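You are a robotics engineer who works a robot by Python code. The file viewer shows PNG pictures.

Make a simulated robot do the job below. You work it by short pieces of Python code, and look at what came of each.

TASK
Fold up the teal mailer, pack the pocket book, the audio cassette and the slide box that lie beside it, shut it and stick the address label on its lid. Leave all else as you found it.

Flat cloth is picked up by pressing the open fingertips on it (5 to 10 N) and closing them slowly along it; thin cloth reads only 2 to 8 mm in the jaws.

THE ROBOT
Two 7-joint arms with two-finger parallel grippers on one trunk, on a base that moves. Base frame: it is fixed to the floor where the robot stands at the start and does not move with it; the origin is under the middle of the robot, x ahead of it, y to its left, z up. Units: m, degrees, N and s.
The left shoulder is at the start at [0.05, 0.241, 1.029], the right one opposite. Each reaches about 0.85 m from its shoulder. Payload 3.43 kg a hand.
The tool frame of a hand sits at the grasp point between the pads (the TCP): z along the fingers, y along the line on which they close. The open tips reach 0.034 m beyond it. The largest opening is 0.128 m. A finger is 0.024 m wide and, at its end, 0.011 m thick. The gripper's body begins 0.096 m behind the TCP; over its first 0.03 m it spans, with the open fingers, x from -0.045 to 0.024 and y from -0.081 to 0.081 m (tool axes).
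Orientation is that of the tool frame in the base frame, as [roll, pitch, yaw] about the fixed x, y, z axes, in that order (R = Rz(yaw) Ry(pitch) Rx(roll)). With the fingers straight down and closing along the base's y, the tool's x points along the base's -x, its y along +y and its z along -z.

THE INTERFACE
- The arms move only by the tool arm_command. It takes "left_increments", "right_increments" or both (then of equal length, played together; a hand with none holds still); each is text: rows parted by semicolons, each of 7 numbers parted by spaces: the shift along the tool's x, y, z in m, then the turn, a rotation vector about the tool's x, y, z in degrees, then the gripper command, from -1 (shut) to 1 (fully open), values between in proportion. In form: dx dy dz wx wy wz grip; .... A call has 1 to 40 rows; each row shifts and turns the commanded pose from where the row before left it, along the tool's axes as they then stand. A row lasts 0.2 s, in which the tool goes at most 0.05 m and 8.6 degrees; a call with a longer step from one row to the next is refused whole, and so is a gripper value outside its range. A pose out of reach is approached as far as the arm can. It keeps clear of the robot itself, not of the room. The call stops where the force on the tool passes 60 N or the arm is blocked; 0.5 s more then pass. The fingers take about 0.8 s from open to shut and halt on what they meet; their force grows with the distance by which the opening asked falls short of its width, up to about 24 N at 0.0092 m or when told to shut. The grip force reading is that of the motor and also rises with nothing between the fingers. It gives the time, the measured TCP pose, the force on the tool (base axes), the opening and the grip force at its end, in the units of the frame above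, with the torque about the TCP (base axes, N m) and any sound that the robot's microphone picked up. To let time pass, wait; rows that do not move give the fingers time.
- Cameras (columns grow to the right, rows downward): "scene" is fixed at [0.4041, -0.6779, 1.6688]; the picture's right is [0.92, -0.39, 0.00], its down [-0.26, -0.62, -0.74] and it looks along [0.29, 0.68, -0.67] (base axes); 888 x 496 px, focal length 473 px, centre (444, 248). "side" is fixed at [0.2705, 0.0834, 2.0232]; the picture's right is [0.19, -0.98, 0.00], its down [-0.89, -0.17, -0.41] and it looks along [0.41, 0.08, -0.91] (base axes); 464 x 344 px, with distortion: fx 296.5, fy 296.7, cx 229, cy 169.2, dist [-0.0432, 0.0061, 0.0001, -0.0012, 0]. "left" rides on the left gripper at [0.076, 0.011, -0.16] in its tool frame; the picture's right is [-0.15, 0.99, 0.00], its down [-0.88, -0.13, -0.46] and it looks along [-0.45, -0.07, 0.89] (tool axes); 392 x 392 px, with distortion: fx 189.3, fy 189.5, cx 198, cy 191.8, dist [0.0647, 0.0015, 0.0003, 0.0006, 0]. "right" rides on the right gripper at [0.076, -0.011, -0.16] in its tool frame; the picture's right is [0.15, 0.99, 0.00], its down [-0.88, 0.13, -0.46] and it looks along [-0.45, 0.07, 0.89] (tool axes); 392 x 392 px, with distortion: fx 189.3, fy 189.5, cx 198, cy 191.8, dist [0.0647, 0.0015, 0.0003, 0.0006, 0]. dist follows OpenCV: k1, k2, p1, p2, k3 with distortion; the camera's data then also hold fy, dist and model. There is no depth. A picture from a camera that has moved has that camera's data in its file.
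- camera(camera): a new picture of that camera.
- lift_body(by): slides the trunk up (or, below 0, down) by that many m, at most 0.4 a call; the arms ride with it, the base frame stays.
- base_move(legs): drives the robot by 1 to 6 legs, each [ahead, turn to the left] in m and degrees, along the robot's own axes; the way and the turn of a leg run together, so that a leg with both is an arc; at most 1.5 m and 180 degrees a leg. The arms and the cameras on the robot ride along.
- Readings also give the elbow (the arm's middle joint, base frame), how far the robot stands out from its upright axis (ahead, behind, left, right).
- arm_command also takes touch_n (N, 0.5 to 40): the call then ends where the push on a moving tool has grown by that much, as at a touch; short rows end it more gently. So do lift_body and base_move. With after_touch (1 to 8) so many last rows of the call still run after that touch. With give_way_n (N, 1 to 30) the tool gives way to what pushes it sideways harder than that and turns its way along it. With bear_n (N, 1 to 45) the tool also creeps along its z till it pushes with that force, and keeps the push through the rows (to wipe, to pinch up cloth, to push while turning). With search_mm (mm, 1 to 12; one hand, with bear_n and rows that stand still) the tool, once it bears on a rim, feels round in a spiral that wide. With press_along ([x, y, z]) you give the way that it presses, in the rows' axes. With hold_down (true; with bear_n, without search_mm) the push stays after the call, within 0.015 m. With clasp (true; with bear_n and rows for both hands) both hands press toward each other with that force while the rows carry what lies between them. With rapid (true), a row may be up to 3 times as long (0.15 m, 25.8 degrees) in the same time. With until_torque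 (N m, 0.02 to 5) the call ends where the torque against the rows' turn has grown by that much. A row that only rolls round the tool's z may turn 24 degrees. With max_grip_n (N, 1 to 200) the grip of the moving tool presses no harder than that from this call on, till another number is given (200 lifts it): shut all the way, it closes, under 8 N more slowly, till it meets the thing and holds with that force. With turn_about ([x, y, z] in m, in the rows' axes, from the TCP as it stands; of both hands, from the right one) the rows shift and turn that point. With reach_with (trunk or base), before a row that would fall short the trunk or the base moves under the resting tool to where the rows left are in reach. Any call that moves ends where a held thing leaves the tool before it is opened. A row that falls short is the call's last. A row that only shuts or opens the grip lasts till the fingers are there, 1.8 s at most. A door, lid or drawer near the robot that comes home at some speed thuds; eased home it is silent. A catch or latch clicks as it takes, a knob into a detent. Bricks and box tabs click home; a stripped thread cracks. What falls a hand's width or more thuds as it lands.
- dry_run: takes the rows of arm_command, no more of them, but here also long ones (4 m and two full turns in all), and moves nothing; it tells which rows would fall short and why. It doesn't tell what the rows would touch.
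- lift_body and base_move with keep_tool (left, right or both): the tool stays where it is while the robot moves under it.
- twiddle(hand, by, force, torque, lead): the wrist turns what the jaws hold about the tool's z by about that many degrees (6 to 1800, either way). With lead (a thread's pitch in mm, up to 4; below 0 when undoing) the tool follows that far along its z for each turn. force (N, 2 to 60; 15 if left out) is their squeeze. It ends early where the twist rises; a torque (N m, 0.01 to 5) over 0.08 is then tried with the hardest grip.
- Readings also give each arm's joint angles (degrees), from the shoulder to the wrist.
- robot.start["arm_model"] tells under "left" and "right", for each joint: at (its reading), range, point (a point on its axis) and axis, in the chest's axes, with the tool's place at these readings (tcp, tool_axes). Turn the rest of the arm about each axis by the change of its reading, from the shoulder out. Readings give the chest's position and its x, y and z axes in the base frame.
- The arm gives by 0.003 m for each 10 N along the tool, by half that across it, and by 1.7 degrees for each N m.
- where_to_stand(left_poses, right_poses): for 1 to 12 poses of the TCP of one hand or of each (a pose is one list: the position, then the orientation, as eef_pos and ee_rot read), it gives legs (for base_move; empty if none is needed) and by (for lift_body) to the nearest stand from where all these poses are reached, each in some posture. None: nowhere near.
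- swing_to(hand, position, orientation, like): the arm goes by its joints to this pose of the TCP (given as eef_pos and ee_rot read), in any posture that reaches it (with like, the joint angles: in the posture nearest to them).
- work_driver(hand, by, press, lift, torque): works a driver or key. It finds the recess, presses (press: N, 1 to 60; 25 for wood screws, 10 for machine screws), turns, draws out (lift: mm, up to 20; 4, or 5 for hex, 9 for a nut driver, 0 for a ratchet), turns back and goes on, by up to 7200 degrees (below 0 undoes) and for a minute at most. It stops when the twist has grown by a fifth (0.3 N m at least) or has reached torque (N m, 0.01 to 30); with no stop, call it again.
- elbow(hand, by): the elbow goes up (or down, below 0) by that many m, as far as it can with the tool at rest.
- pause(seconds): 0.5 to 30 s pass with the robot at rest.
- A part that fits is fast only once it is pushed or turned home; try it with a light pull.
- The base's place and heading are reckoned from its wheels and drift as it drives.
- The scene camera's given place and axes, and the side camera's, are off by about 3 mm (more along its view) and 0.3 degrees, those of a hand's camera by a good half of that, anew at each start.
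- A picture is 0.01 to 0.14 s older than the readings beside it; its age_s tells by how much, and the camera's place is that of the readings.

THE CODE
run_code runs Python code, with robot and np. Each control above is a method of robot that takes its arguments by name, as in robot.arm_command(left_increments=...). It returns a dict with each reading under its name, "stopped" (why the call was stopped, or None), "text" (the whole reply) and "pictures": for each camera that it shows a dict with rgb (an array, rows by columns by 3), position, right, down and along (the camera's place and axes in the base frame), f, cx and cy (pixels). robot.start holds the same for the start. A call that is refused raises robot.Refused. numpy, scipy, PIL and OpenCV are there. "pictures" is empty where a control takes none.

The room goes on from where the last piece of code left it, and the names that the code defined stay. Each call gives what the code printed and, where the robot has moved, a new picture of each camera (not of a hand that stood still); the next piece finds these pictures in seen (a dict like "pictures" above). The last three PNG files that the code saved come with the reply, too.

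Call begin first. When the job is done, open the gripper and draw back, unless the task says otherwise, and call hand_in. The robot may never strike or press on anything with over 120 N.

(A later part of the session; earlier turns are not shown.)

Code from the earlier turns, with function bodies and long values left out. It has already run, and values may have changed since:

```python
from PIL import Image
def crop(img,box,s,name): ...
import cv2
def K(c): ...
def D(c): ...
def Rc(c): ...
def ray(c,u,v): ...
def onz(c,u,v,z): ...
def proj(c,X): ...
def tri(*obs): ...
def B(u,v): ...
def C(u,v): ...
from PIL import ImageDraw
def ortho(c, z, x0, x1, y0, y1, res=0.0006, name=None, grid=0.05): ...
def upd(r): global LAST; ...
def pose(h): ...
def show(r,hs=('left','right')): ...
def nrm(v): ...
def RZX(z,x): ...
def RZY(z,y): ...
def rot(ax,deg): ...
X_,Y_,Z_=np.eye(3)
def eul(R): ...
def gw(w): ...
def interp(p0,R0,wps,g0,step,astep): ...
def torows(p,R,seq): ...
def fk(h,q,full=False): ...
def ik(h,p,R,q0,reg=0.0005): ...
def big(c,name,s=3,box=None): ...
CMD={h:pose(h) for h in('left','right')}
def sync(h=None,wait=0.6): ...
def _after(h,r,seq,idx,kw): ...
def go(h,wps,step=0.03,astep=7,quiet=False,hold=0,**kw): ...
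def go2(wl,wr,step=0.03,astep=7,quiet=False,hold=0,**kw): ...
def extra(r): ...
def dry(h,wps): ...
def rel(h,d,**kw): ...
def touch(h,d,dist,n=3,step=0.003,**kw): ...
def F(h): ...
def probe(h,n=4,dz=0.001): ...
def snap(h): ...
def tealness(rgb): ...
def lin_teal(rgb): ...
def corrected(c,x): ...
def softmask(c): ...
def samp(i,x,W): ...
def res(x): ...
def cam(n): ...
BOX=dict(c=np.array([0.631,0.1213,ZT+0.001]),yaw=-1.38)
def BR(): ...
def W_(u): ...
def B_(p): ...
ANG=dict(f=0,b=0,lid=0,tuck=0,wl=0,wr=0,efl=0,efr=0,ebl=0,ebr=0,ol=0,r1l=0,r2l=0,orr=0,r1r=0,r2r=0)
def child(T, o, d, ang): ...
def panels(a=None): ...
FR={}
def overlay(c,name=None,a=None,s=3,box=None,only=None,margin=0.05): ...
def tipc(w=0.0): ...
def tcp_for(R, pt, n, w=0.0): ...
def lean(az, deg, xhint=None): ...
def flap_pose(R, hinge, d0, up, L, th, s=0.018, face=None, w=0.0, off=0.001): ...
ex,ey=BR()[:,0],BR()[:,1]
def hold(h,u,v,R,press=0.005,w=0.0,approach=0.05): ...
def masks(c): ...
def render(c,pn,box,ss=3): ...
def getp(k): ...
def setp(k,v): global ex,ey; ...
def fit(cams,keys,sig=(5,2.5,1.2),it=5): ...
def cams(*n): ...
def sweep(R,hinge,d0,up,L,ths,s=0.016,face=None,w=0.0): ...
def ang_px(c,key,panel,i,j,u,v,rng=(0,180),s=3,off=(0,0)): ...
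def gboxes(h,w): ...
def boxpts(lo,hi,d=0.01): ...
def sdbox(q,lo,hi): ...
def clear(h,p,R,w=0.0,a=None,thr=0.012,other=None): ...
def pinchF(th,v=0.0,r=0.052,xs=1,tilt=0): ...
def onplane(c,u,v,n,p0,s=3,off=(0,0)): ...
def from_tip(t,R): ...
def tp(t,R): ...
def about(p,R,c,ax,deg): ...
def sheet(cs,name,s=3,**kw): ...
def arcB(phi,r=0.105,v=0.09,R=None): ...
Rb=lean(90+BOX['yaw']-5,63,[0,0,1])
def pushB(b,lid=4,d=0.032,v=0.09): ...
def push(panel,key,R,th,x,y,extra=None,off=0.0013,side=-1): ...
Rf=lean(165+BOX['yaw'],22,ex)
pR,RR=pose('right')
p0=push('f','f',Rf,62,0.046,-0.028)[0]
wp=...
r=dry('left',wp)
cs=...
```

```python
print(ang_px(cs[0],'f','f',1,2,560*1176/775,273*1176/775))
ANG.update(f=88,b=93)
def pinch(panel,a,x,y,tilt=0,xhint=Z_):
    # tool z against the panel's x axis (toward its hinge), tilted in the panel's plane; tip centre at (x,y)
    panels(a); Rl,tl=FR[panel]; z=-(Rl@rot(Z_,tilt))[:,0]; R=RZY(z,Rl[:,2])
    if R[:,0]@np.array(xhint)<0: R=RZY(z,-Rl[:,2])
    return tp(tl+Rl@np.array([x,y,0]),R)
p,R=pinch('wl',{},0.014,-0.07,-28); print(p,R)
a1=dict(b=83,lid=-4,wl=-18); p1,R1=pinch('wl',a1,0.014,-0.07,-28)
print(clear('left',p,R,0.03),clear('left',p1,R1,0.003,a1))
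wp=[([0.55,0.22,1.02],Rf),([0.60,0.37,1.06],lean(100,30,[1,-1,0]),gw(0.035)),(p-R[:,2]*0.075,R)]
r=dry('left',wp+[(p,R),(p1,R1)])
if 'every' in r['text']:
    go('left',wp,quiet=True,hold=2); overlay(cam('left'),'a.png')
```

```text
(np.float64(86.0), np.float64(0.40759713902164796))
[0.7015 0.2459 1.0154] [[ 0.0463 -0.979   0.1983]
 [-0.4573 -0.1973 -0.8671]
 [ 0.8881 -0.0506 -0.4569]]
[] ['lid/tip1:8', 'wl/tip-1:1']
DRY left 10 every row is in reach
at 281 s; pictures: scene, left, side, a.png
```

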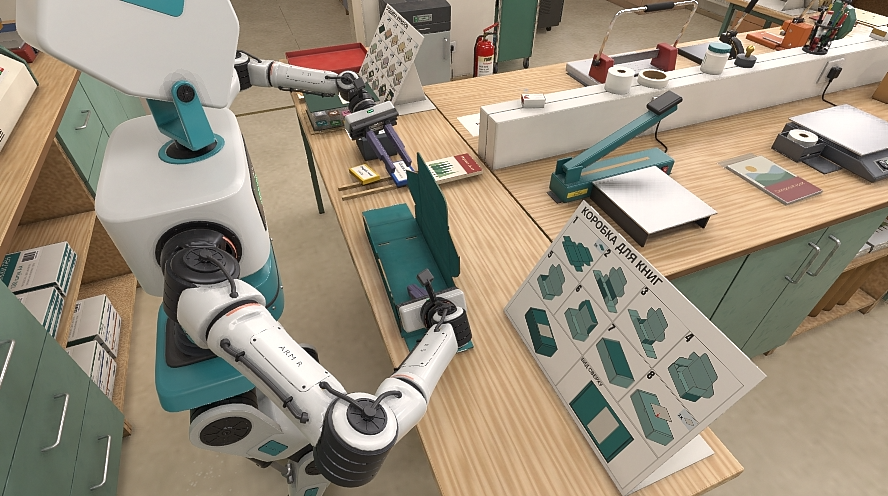

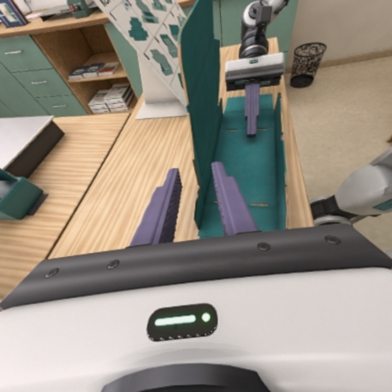

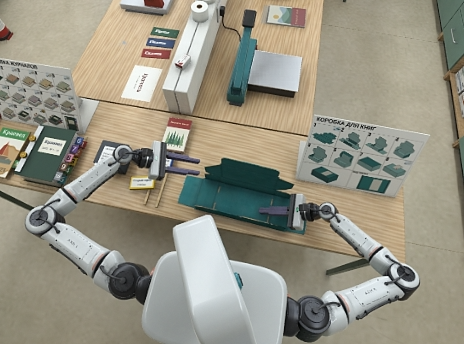

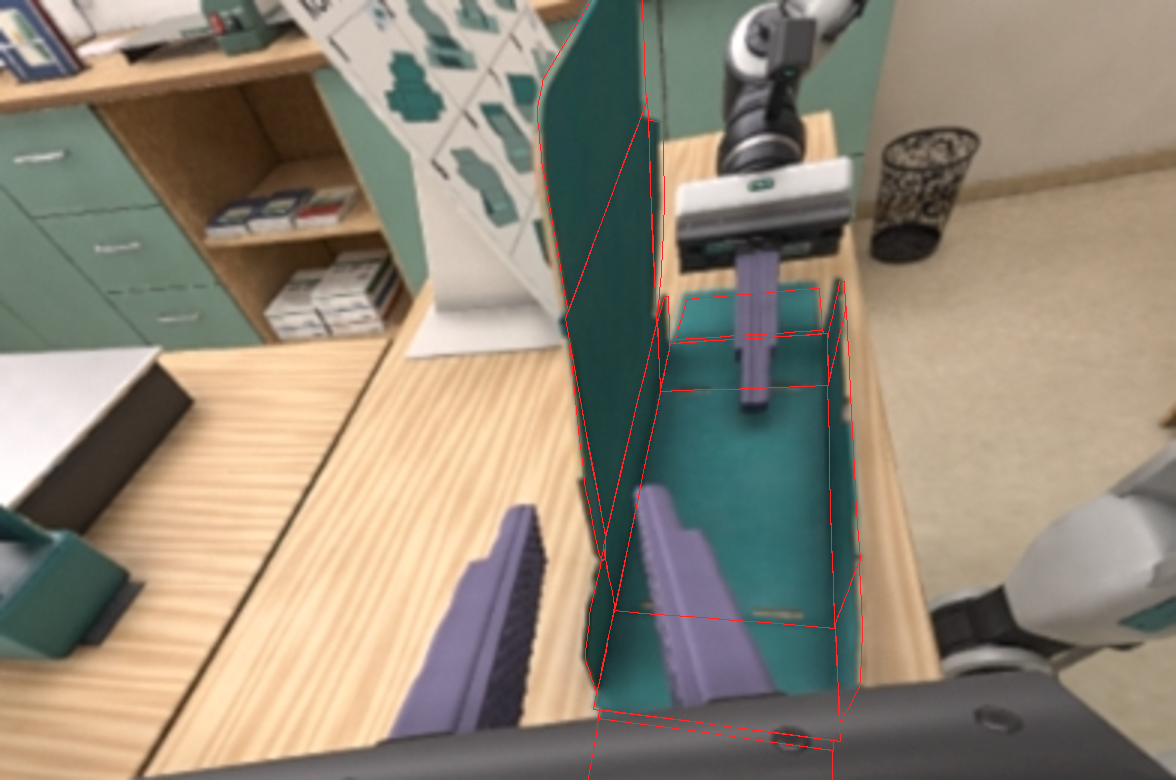

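```python
go('left',[(p,R)],step=0.015,quiet=True,hold=1); go('left',[(p,R,-1)],hold=3)
def lerp(a,b,t): return {k:a[k]+(b[k]-a[k])*t for k in a}
a0=dict(b=93,lid=0,wl=14)
go('left',[pinch('wl',lerp(a0,a1,t),0.014,-0.07,-28) for t in np.linspace(0.15,1,7)],step=0.008,astep=5,hold=2)
robot.pause(seconds=11)
a2=dict(b=88,lid=-2,wl=-1)
go('left',[pinch('wl',lerp(a1,a2,t),0.014,-0.07,-28) for t in np.linspace(0.25,1,4)],step=0.008,astep=5,hold=1)
go('left',[(None,None,gw(0.05))],hold=3,quiet=True); p,R=CMD['left']; go('left',[(p-R[:,2]*0.075,R)],hold=2,quiet=True)
ANG.update(a2); cs=cams(); fit(cs,['x','y','yaw','b','lid','f','wl'],sig=(3,1.2)); sheet(cs,'a.png')
```

```text
left [0.7017, 0.2471, 1.016] [-173.3, -62.9, -84.2] F [-0.4, 0.1, -0.1] T [0.03, -0.02, 0.0] w 0.0021 ff 23.9 q [89.1, 65.0, -99.8, 105.8, -34.8, 37.5, -73.7]
left [0.7581, 0.2435, 1.0121] [156.7, -63.8, -90.4] F [-1.7, -1.5, 0.8] T [-0.18, -0.05, 0.13] w 0.0021 ff 23.9 q [84.8, 24.6, -96.5, 34.6, -22.2, 100.8, -93.6]
left [0.7301, 0.2467, 1.016] [171.5, -62.2, -87.4] F [0.4, -1.1, 0.5] T [0.5, -0.05, 0.01] w 0.0021 ff 23.7 q [87.5, 49.3, -96.4, 77.9, -26.2, 66.7, -83.0]
fit {'x': (638.8, 0.1), 'y': (100.8, 0.2), 'yaw': (-4.1, 0.0), 'b': (85.7, 0.2), 'lid': (1.2, 0.2), 'f': (90.2, 0.2), 'wl': (0.6, 0.5)} res 15457
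at 302 s; pictures: scene, left, side, a.png
```

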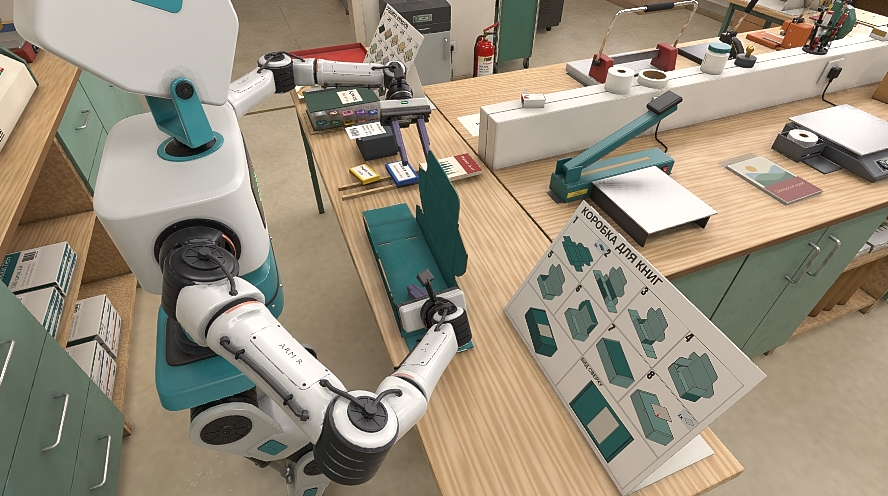

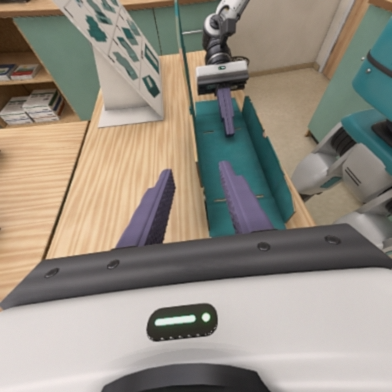

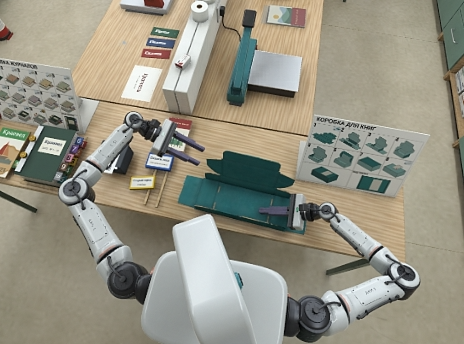

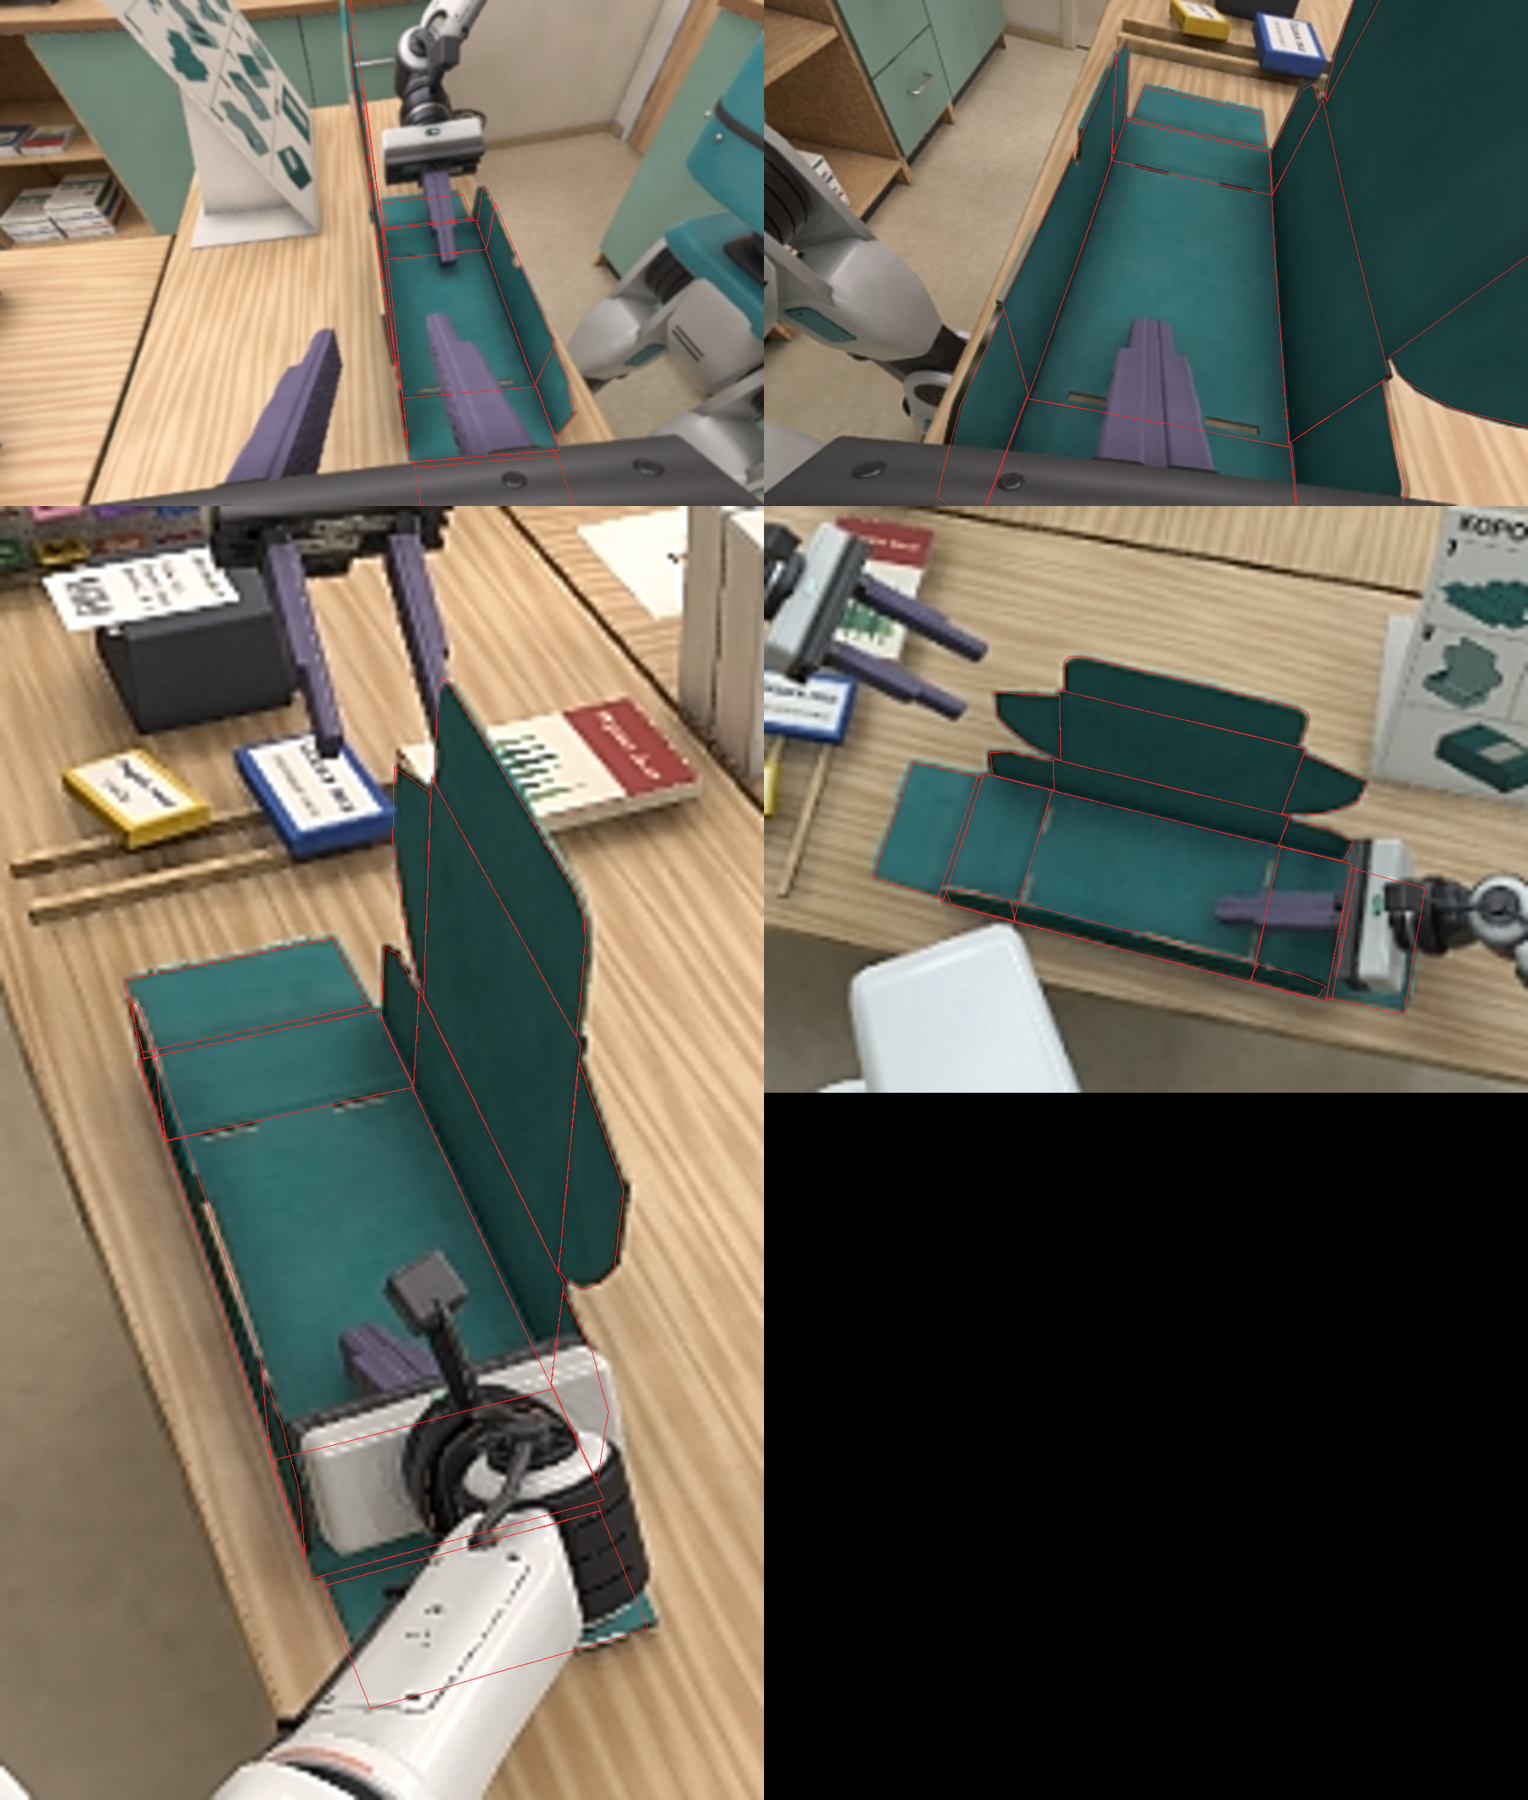

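```python
setp('x',640.5);setp('yaw',-3.8);ANG.update(b=86.5,lid=0,f=88,wl=0)
def earpath(key,R,ths,x=0.043,hh=0.02):
    s=-1 if key in('efr','ebl') else 1
    return [push(key,key,R,t,x,s*hh) for t in ths]
Re=lean(90+BOX['yaw'],50,[0,0,1])
for key in('ebl','efl'):
    for t in(-15,0,30,60,90,122):
        p,R=earpath(key,Re,[t])[0]; print(key,t,B_(p+R[:,2]*0.034),clear('left',p,R,0,{key:max(t,0)},thr=0.008))
```

```text
ebl -15 [0.094  0.1525 0.0185] ['ebl/fin1:8']
ebl 0 [0.0829 0.1573 0.0192] ['ebl/tip1:-1']
ebl 30 [0.0616 0.1587 0.0205] ['ebl/tip1:1']
ebl 60 [0.0399 0.147  0.0218] ['ebl/tip1:1']
ebl 90 [0.0277 0.1227 0.0226] ['ebl/tip1:1']
ebl 122 [0.0276 0.1022 0.0226] ['ebl/tip-1:1']
efl -15 [-0.0938  0.1525  0.0192] []
efl 0 [-0.0822  0.1573  0.0196] ['efl/tip-1:-0']
efl 30 [-0.0609  0.1586  0.0203] ['efl/tip-1:1']
efl 60 [-0.0393  0.1469  0.0211] ['efl/tip-1:1']
efl 90 [-0.0271  0.1227  0.0215] ['efl/tip-1:1']
efl 122 [-0.0269  0.1023  0.0215] ['efl/tip1:1']
at 302 s; pictures: none, as the robot has not moved
```

```python
def tipB(u,v,h,R): return tp(W_([u,v,h]),R)
wp=[(CMD['left'][0]+[0,0.02,0],None,-1),tipB(0.098,0.215,0.07,Re),tipB(0.098,0.165,0.022,Re)]
for w in wp[1:]: print(clear('left',*w,thr=0.01))
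go('left',wp,quiet=True,hold=1,step=0.02)
go('left',earpath('ebl',Re,range(-10,61,10)),step=0.007,hold=2)
overlay(cam('right'),'b.png',dict(ebl=60))
go('left',earpath('ebl',Re,list(range(70,121,10))+[123]),step=0.007,hold=2)
overlay(cam('left'),'c.png',dict(ebl=123))
print(robot.pause(seconds=4)['left_force'])
go('left',earpath('ebl',Re,range(110,69,-10))+[tipB(0.02,0.18,0.06,Re)],step=0.01,hold=2,quiet=True)
ANG['ebl']=90; cs=cams(); sheet(cs[:2],'a.png')
```

```text
[]
[]
left [0.6905, 0.2713, 0.9039] [-179.9, -50.1, -93.5] F [1.4, 0.4, 0.6] T [0.04, -0.03, 0.04] w 0.0001 ff 17.6 q [80.8, 54.8, -101.7, 88.9, -41.1, 53.4, -85.1]
left [0.6771, 0.2251, 0.9063] [180.0, -50.2, -93.5] F [-0.3, 2.0, 0.2] T [0.03, -0.05, 0.02] w 0.0001 ff 17.7 q [81.4, 52.0, -102.6, 94.5, -44.5, 47.2, -78.3]
[-1.0, 1.1, -0.3]
at 317 s; pictures: scene, left, side, b.png, c.png, a.png
```

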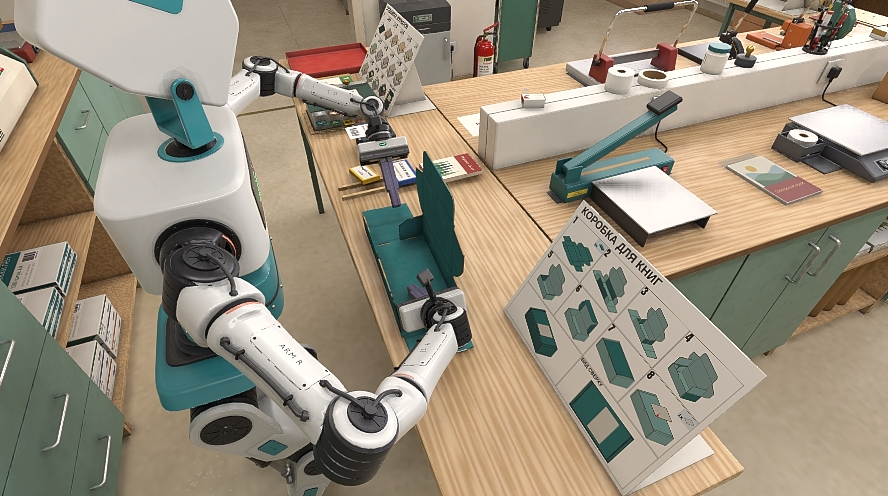

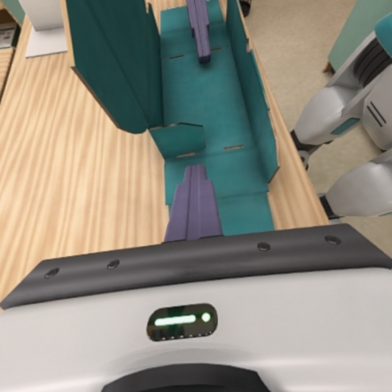

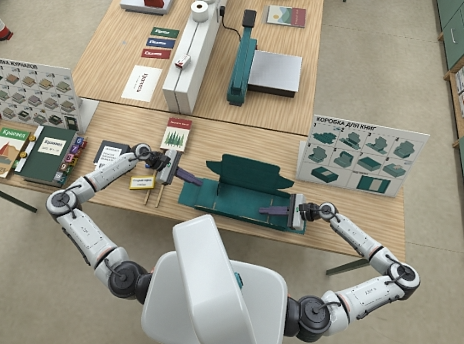

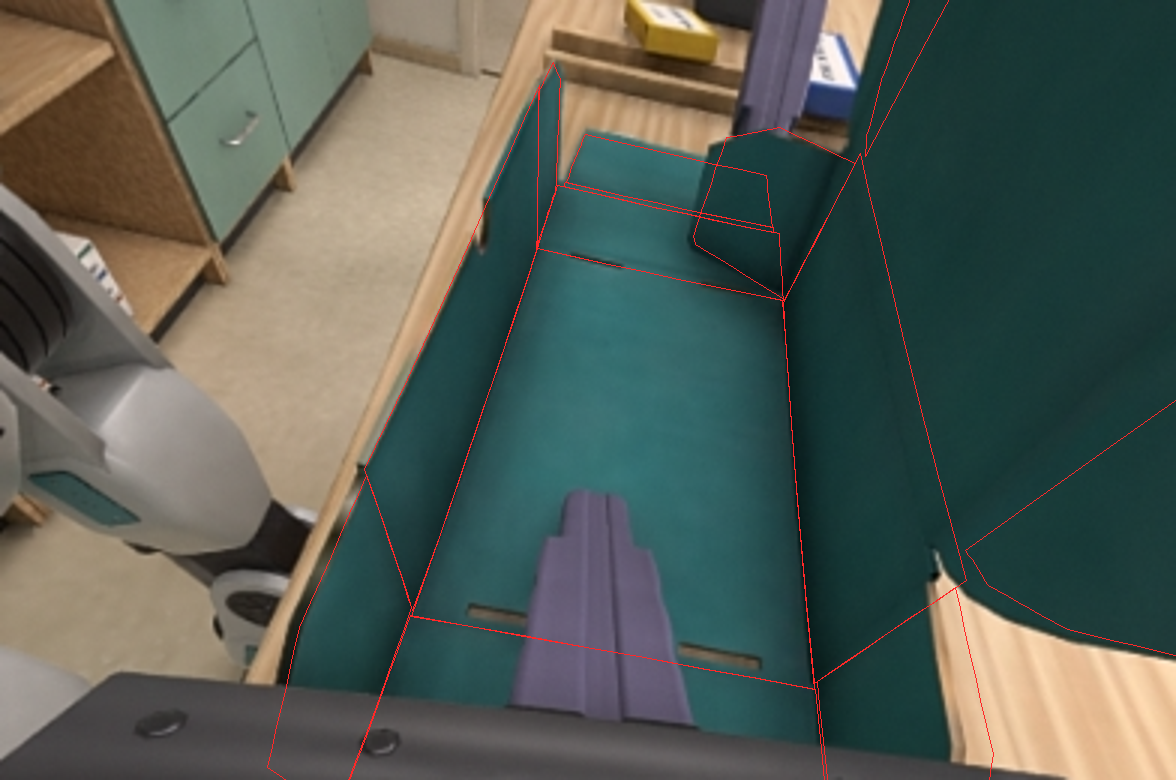

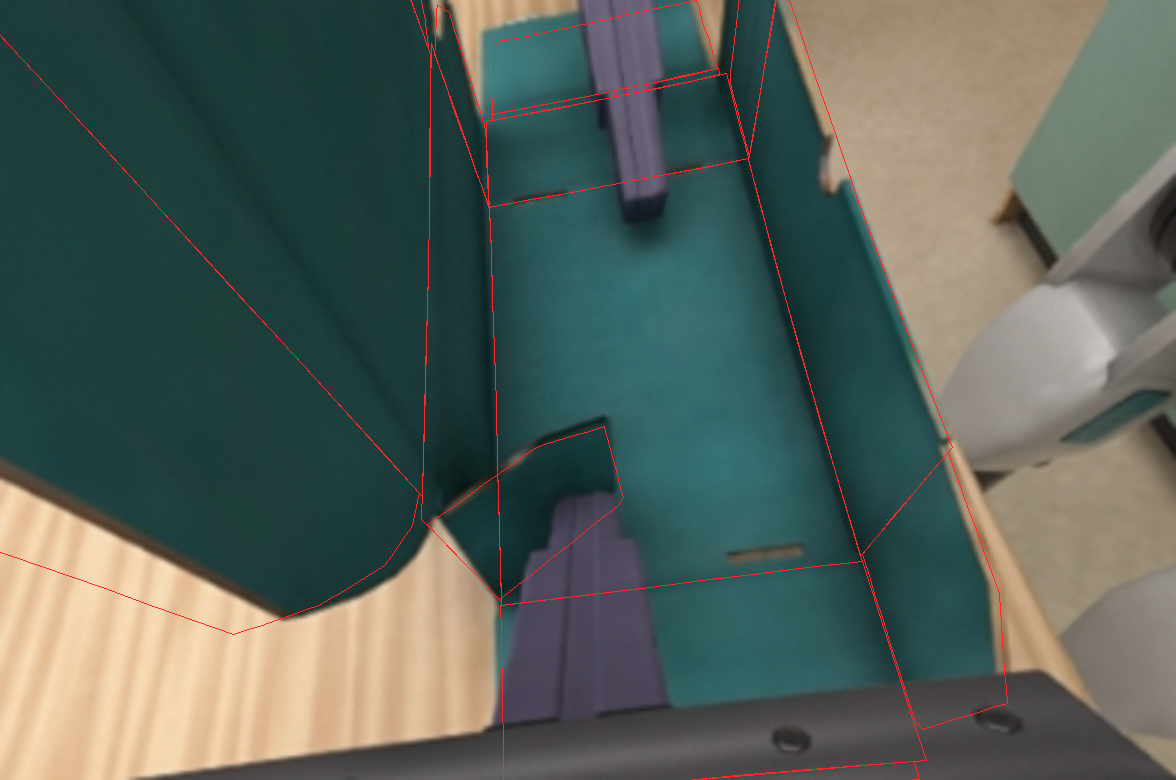

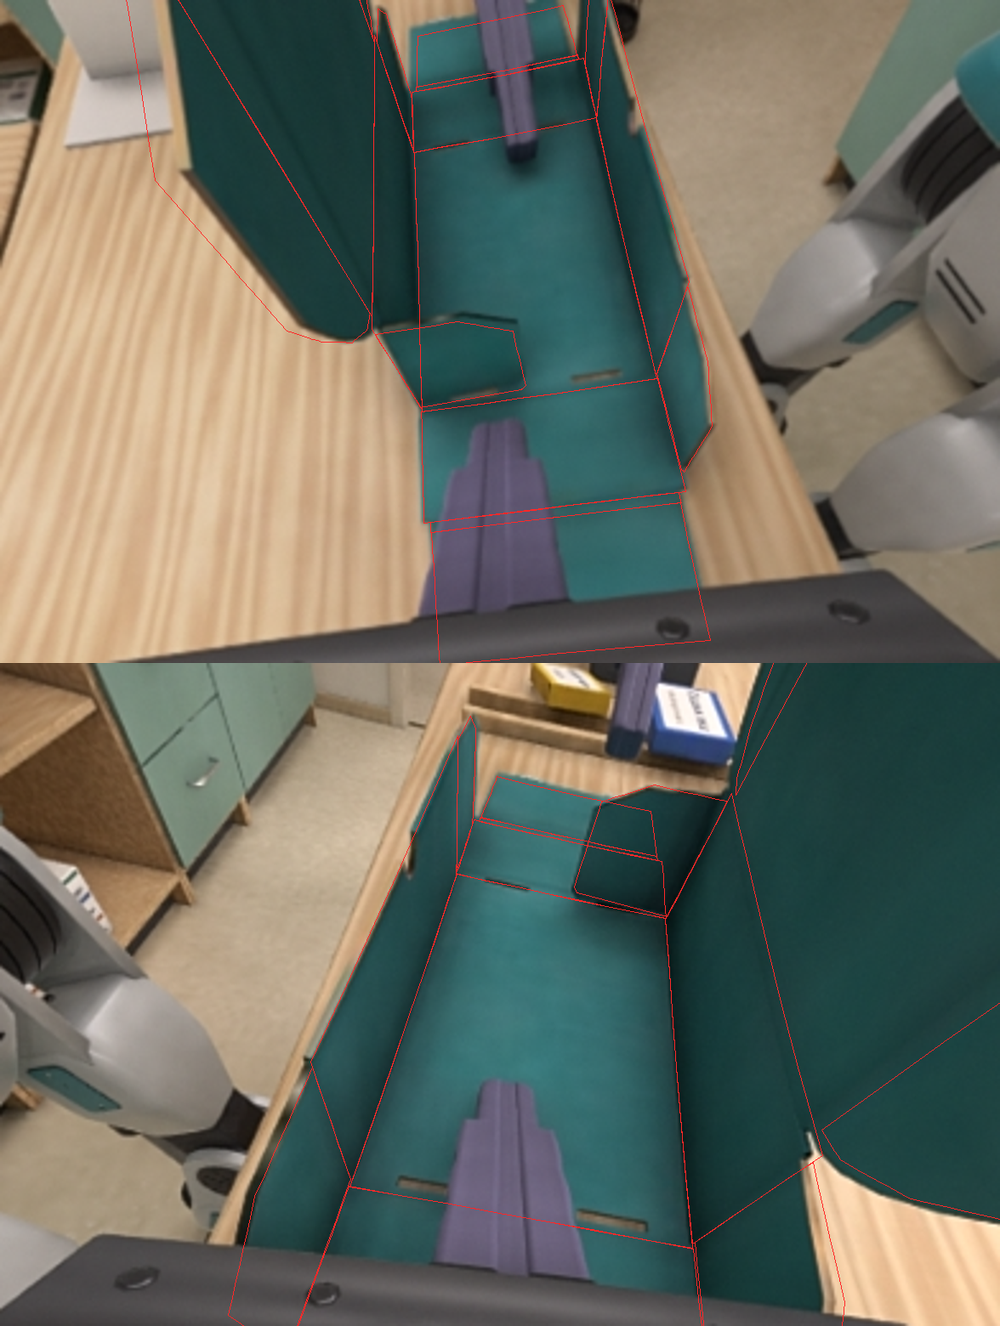

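```python
ANG.update(ebl=96,b=88.5)
wp=[tipB(-0.02,0.225,0.085,Re),tipB(-0.098,0.225,0.085,Re),tipB(-0.098,0.165,0.022,Re)]
for w in wp: print(clear('left',*w,thr=0.01))
go('left',wp,quiet=True,hold=1,step=0.02)
go('left',earpath('efl',Re,list(range(-10,111,10))+[119]),step=0.007,hold=2)
print(robot.pause(seconds=3)['left_force'])
go('left',earpath('efl',Re,range(110,69,-10))+[tipB(-0.01,0.17,0.07,Re),tipB(0.0,0.15,0.12,lean(87,20,[0,-1,1]))],step=0.01,hold=2,quiet=True)
ANG['efl']=90; cs=cams(); sheet(cs[:2],'a.png')
```

```text
[]
[]
[]
left [0.6217, 0.234, 0.9057] [180.0, -50.0, -93.5] F [-0.1, 0.9, -0.5] T [0.02, 0.04, -0.03] w 0.0001 ff 18.6 q [83.2, 60.2, -105.7, 107.9, -48.8, 42.6, -74.2]
[0.0, 1.3, 0.3]
at 333 s; pictures: scene, left, side, a.png
```

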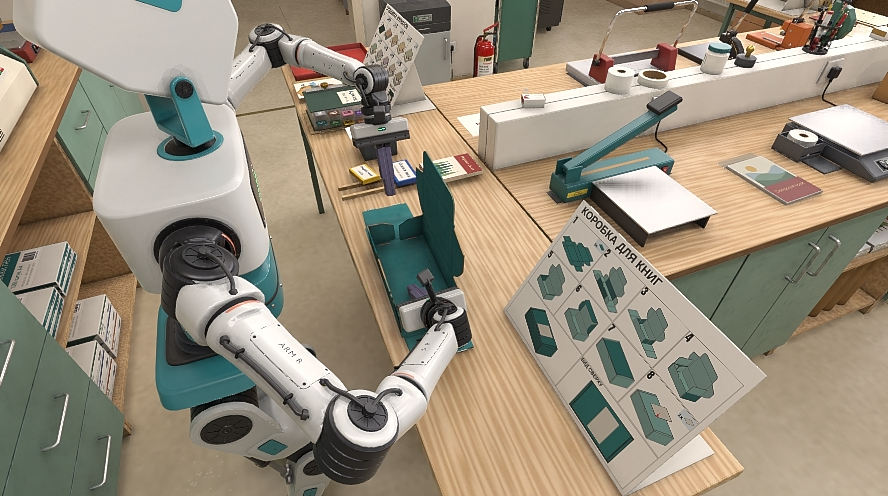

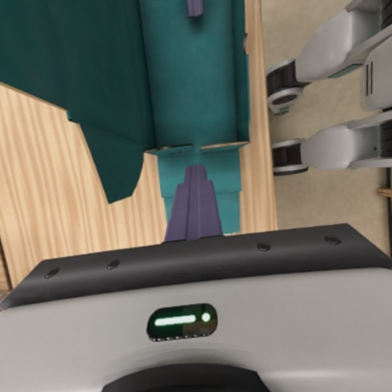

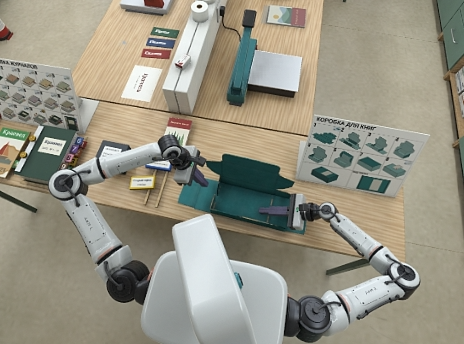

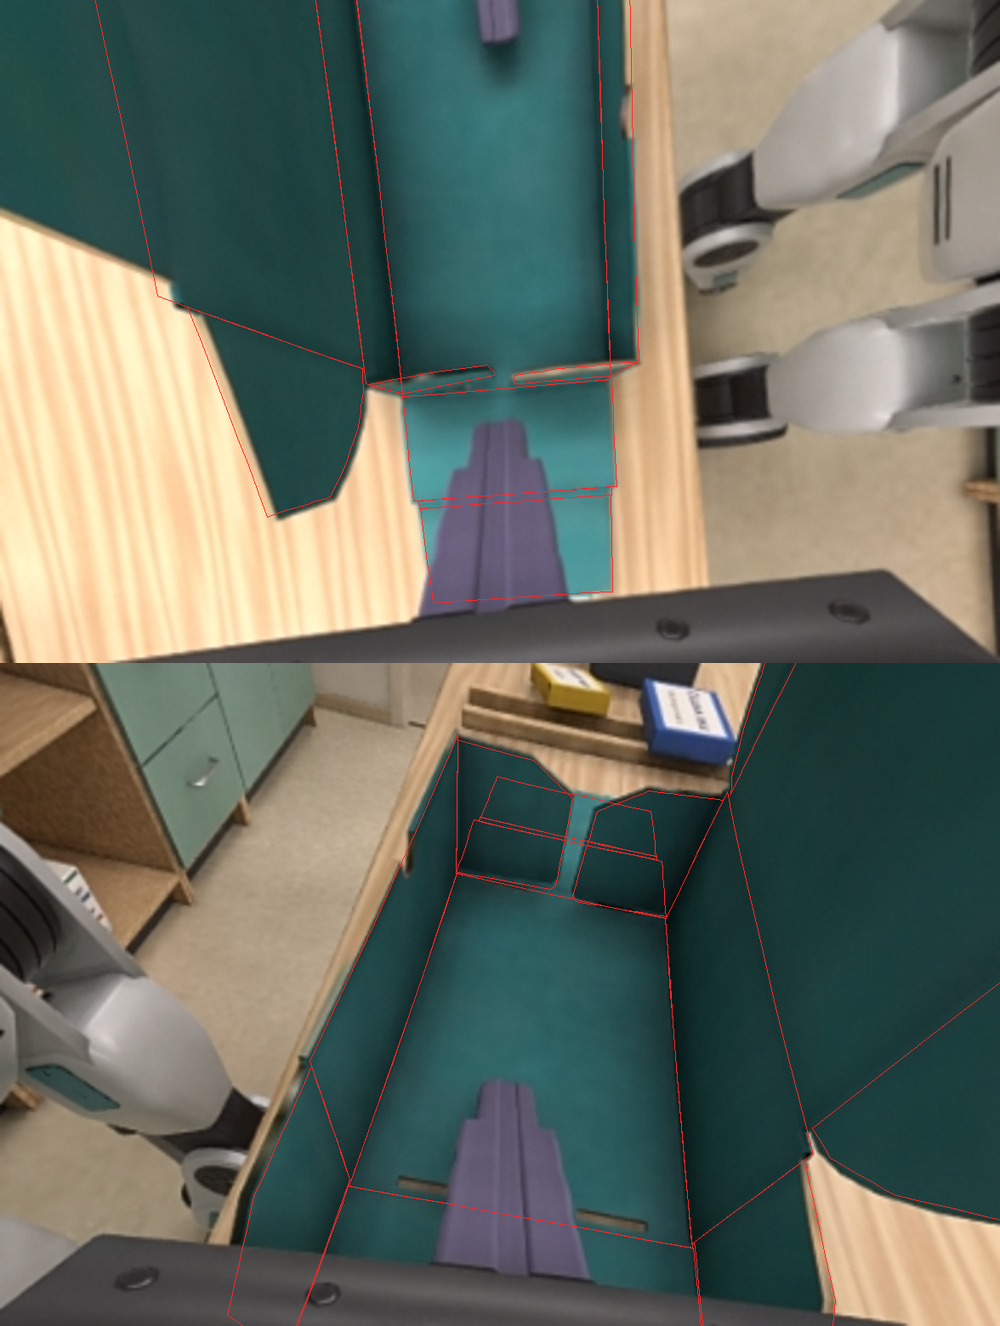

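```python
ANG.update(ebl=94,efl=90,b=89.5)
Rhl=lean(130,24,ex); ph=tcp_for(Rhl,W_([-0.005,0.03,0.001]),Z_)
print(clear('left',ph,Rhl,other=(*pose('right'),0),thr=0.015),clear('left',ph+[0,0,0.09],Rhl,thr=0.015))
mid=tipB(-0.04,0.15,0.12,lean(130,22,[1,-1,0])); print(clear('left',*mid,thr=0.015))
go('left',[tipB(-0.035,0.16,0.12,lean(100,22,[0,-1,1])),mid,(ph+[-0.01,0.04,0.10],Rhl)],quiet=True)
hold('left',-0.005,0.03,Rhl,press=0.009,approach=0.09)
rel('right',[0,0,0.015],step=0.005,quiet=True); sync('right',0.5)
Rer=lean(270+BOX['yaw'],50,[0,0,1])
go('right',[tipB(0,-0.15,0.06,Rer),tipB(0.01,-0.2,0.09,Rer)],quiet=True,hold=2)
cs=cams(); fit(cs,['x','y','yaw','b','f'],sig=(3,1.2)); sheet(cs,'a.png')
```

```text
['floor/tip-1:1', 'table/tip1:5', 'table/tip-1:2'] []
[]
left [0.6287, 0.1422, 0.8984] [161.4, -15.9, 1.3] F [-2.0, 3.9, 13.0] T [0.08, 0.07, 0.01] w 0.0001 ff 18.0 q [103.0, 27.9, -118.7, 120.2, -111.9, 47.9, 100.1]
fit {'x': (652.9, 0.1), 'y': (106.5, 0.1), 'yaw': (-6.7, 0.0), 'b': (89.8, 0.1), 'f': (82.5, 0.2)} res 27060
at 344 s; pictures: scene, right, left, side, a.png
```

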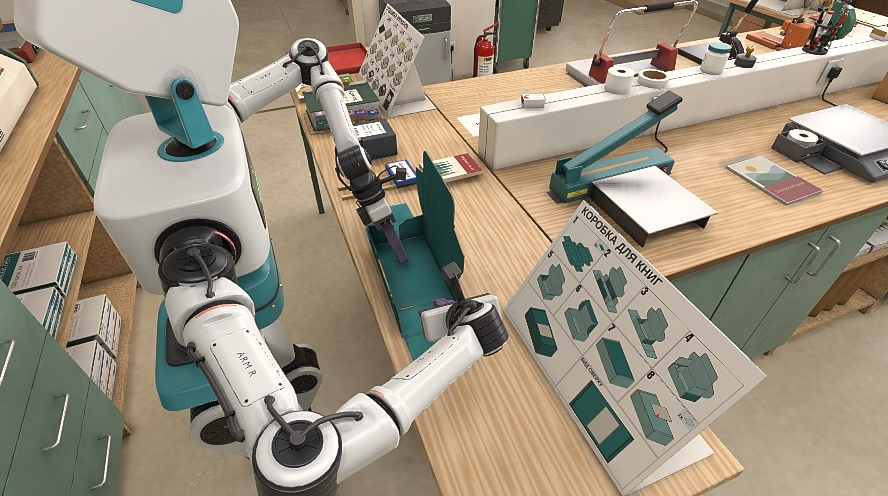

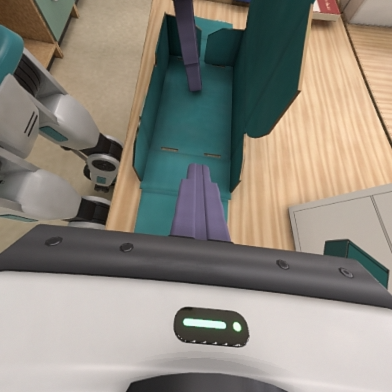

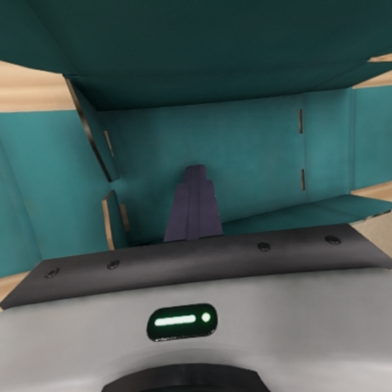

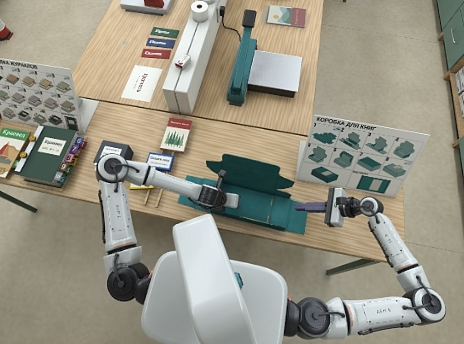

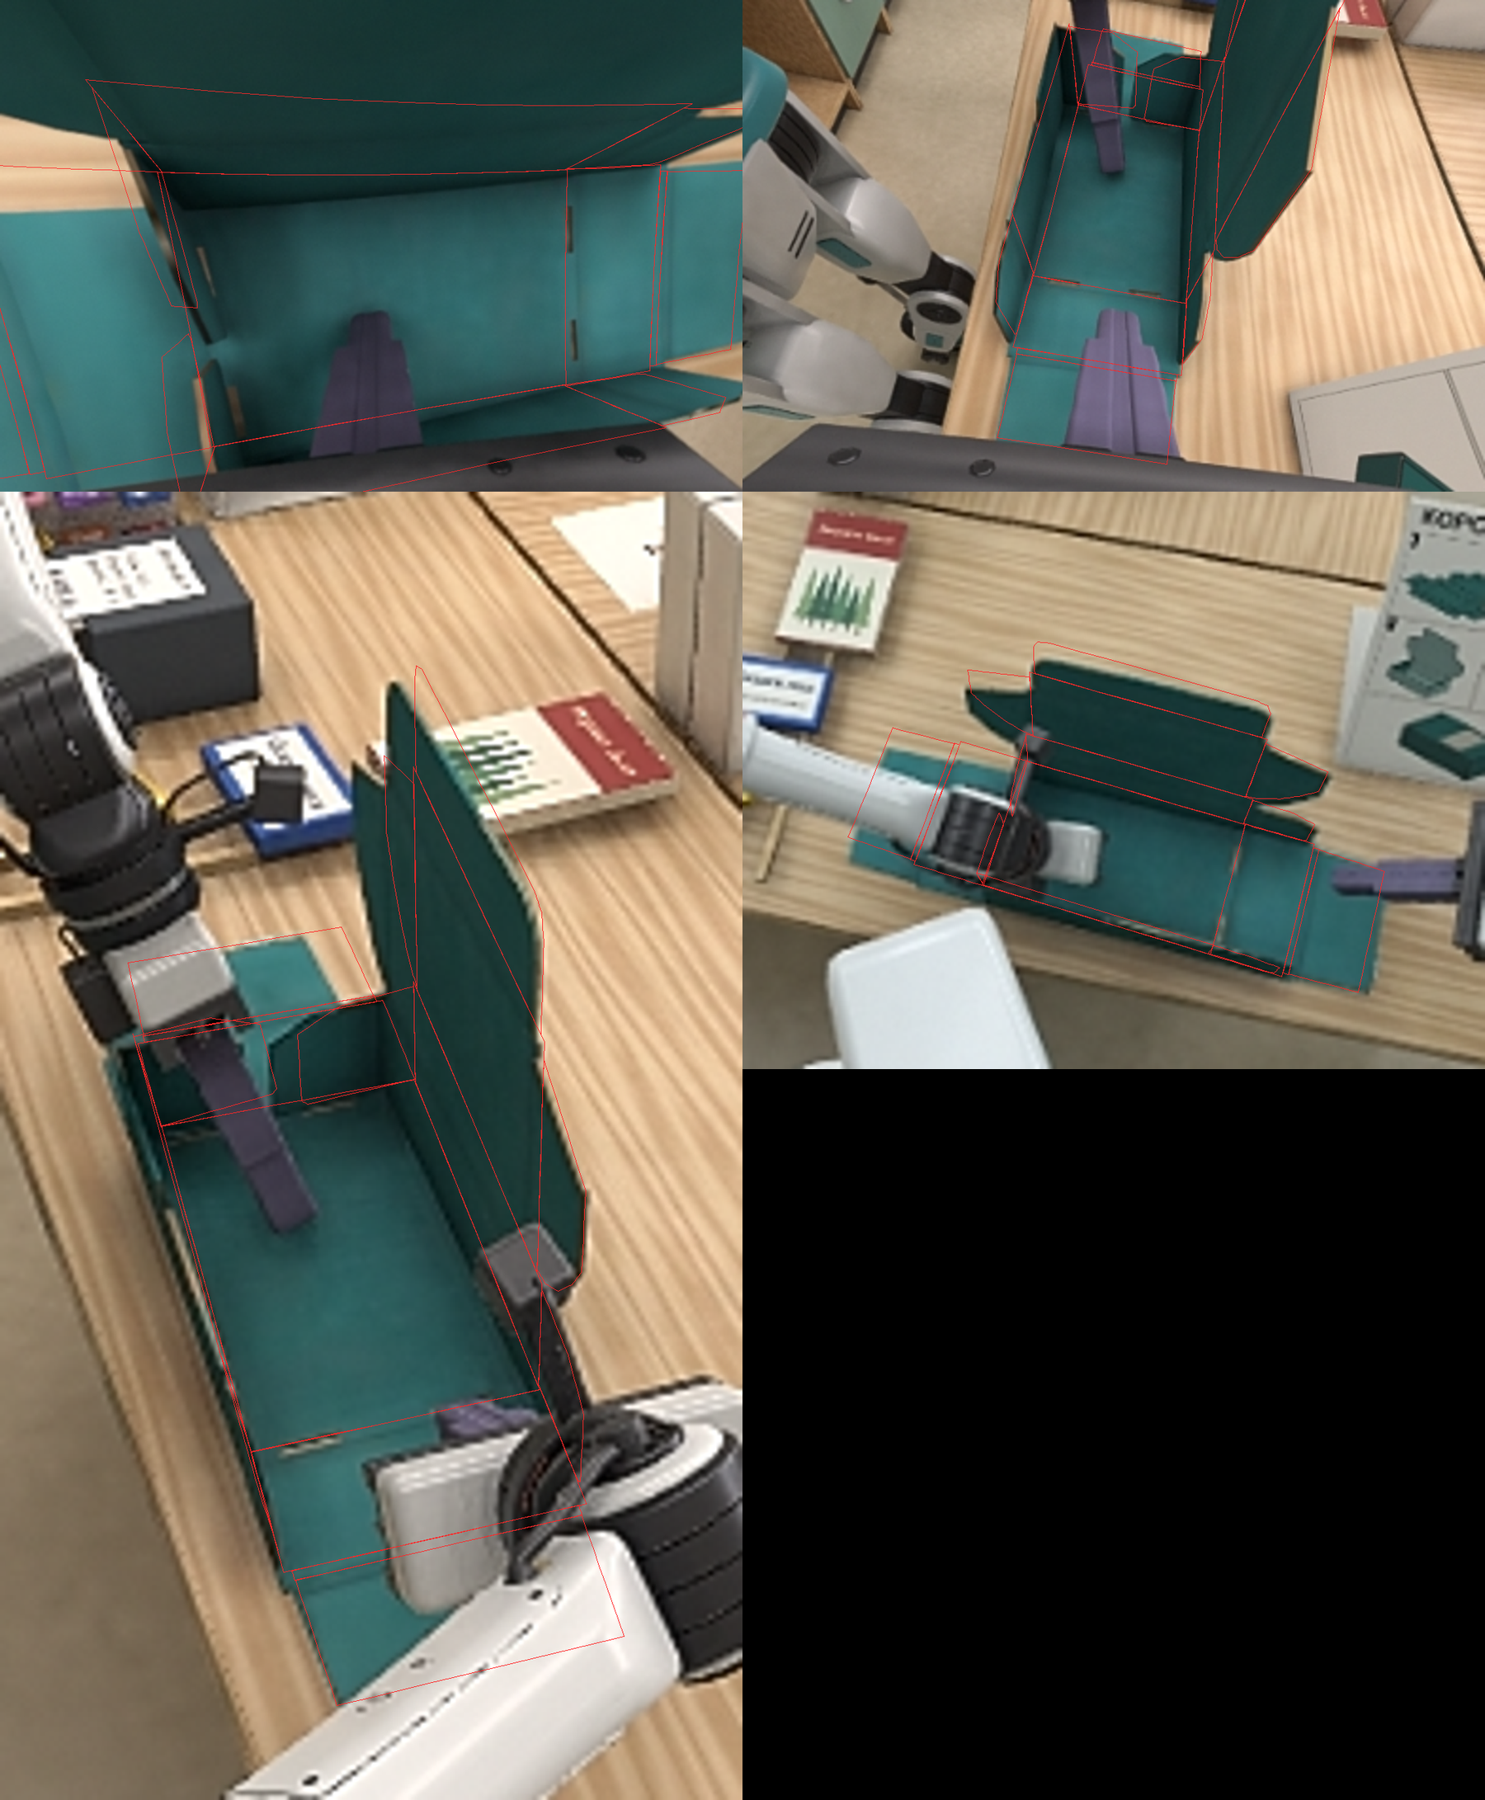

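```python
def clip_poly(q):
    for n,d0 in(((1,0,1.3),0),((-1,0,1.3),0),((0,1,1.3),0),((0,-1,1.3),0),((0,0,1),-0.005)):
        if len(q)<3: return q[:0]
        s=q@np.array(n,float)+d0
        if (s>=0).all(): continue
        o=[]
        for i in range(len(q)):
            j=(i+1)%len(q)
            if s[i]>=0: o.append(q[i])
            if (s[i]>=0)!=(s[j]>=0): o.append(q[i]+(q[j]-q[i])*s[i]/(s[i]-s[j]))
        q=np.array(o).reshape(-1,3)
    return q
def ppoly(c,pl,n=6):
    q=clip_poly((pl-c['position'])@Rc(c).T)
    if len(q)<3: return None
    q=q/q[:,2:]; q=(q[:,None]+(np.roll(q,-1,0)-q)[:,None]*np.linspace(0,1,n+1)[:-1,None]).reshape(-1,3)
    return proj(c,q@Rc(c)+c['position'])
def render(c,pn,box,ss=3):
    im=np.zeros(((box[3]-box[1])*ss,(box[2]-box[0])*ss),np.uint8)
    for n,pl in pn.items():
        nz=FR[n][0][:,2]; sg=np.sign((c['position']-pl[0])@nz)
        uv=ppoly(c,pl+sg*nz*0.001)
        if uv is None: continue
        cv2.fillPoly(im,[np.round((((uv-[box[0],box[1]])+0.5)*ss-0.5)*16).astype(np.int32)],255,cv2.LINE_8,4)
    return cv2.resize(im,(box[2]-box[0],box[3]-box[1]),interpolation=cv2.INTER_AREA).astype(np.float32)/255
def overlay(c,name=None,a=None,s=3,box=None,only=None):
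    pn=panels(a)
    if box is None:
        if c['rgb'].shape[0]==392: box=(0,0,392,250)
        else:
            uv=proj(c,np.vstack(list(pn.values()))); m=uv.min(0)-14; M=uv.max(0)+14; ce=(m+M)/2; hw=max((M-m)[0]/2,(M-m)[1]/2*1.15); hh=max((M-m)[1]/2,hw/1.57)
            box=(int(ce[0]-hw),int(ce[1]-hh),int(ce[0]+hw),int(ce[1]+hh)); s=min(9,int(1200/(box[2]-box[0])))
    I=Image.fromarray(c['rgb']).crop(box); I=I.resize((I.width*s,I.height*s),Image.BICUBIC); d=ImageDraw.Draw(I)
    for n,pl in pn.items():
        if only is not None and n not in only: continue
        uv=ppoly(c,pl)
        if uv is None: continue
        d.line([((u+0.5-box[0])*s,(v+0.5-box[1])*s) for u,v in np.vstack([uv,uv[:1]])],fill=(255,40,40),width=1)
    if name: I.save(name)
    return I
setp('x',640.5);setp('y',100.5);setp('yaw',-3.8);ANG.update(b=89.5,f=88)
fit(cs,['x','y','yaw','b','f'],sig=(3,1.2)); sheet(cs,'a.png')
```

```text
fit {'x': (642.7, 0.1), 'y': (99.7, 0.2), 'yaw': (-3.9, 0.0), 'b': (89.9, 0.1), 'f': (86.9, 0.2)} res 2385
at 344 s; pictures: a.png
```

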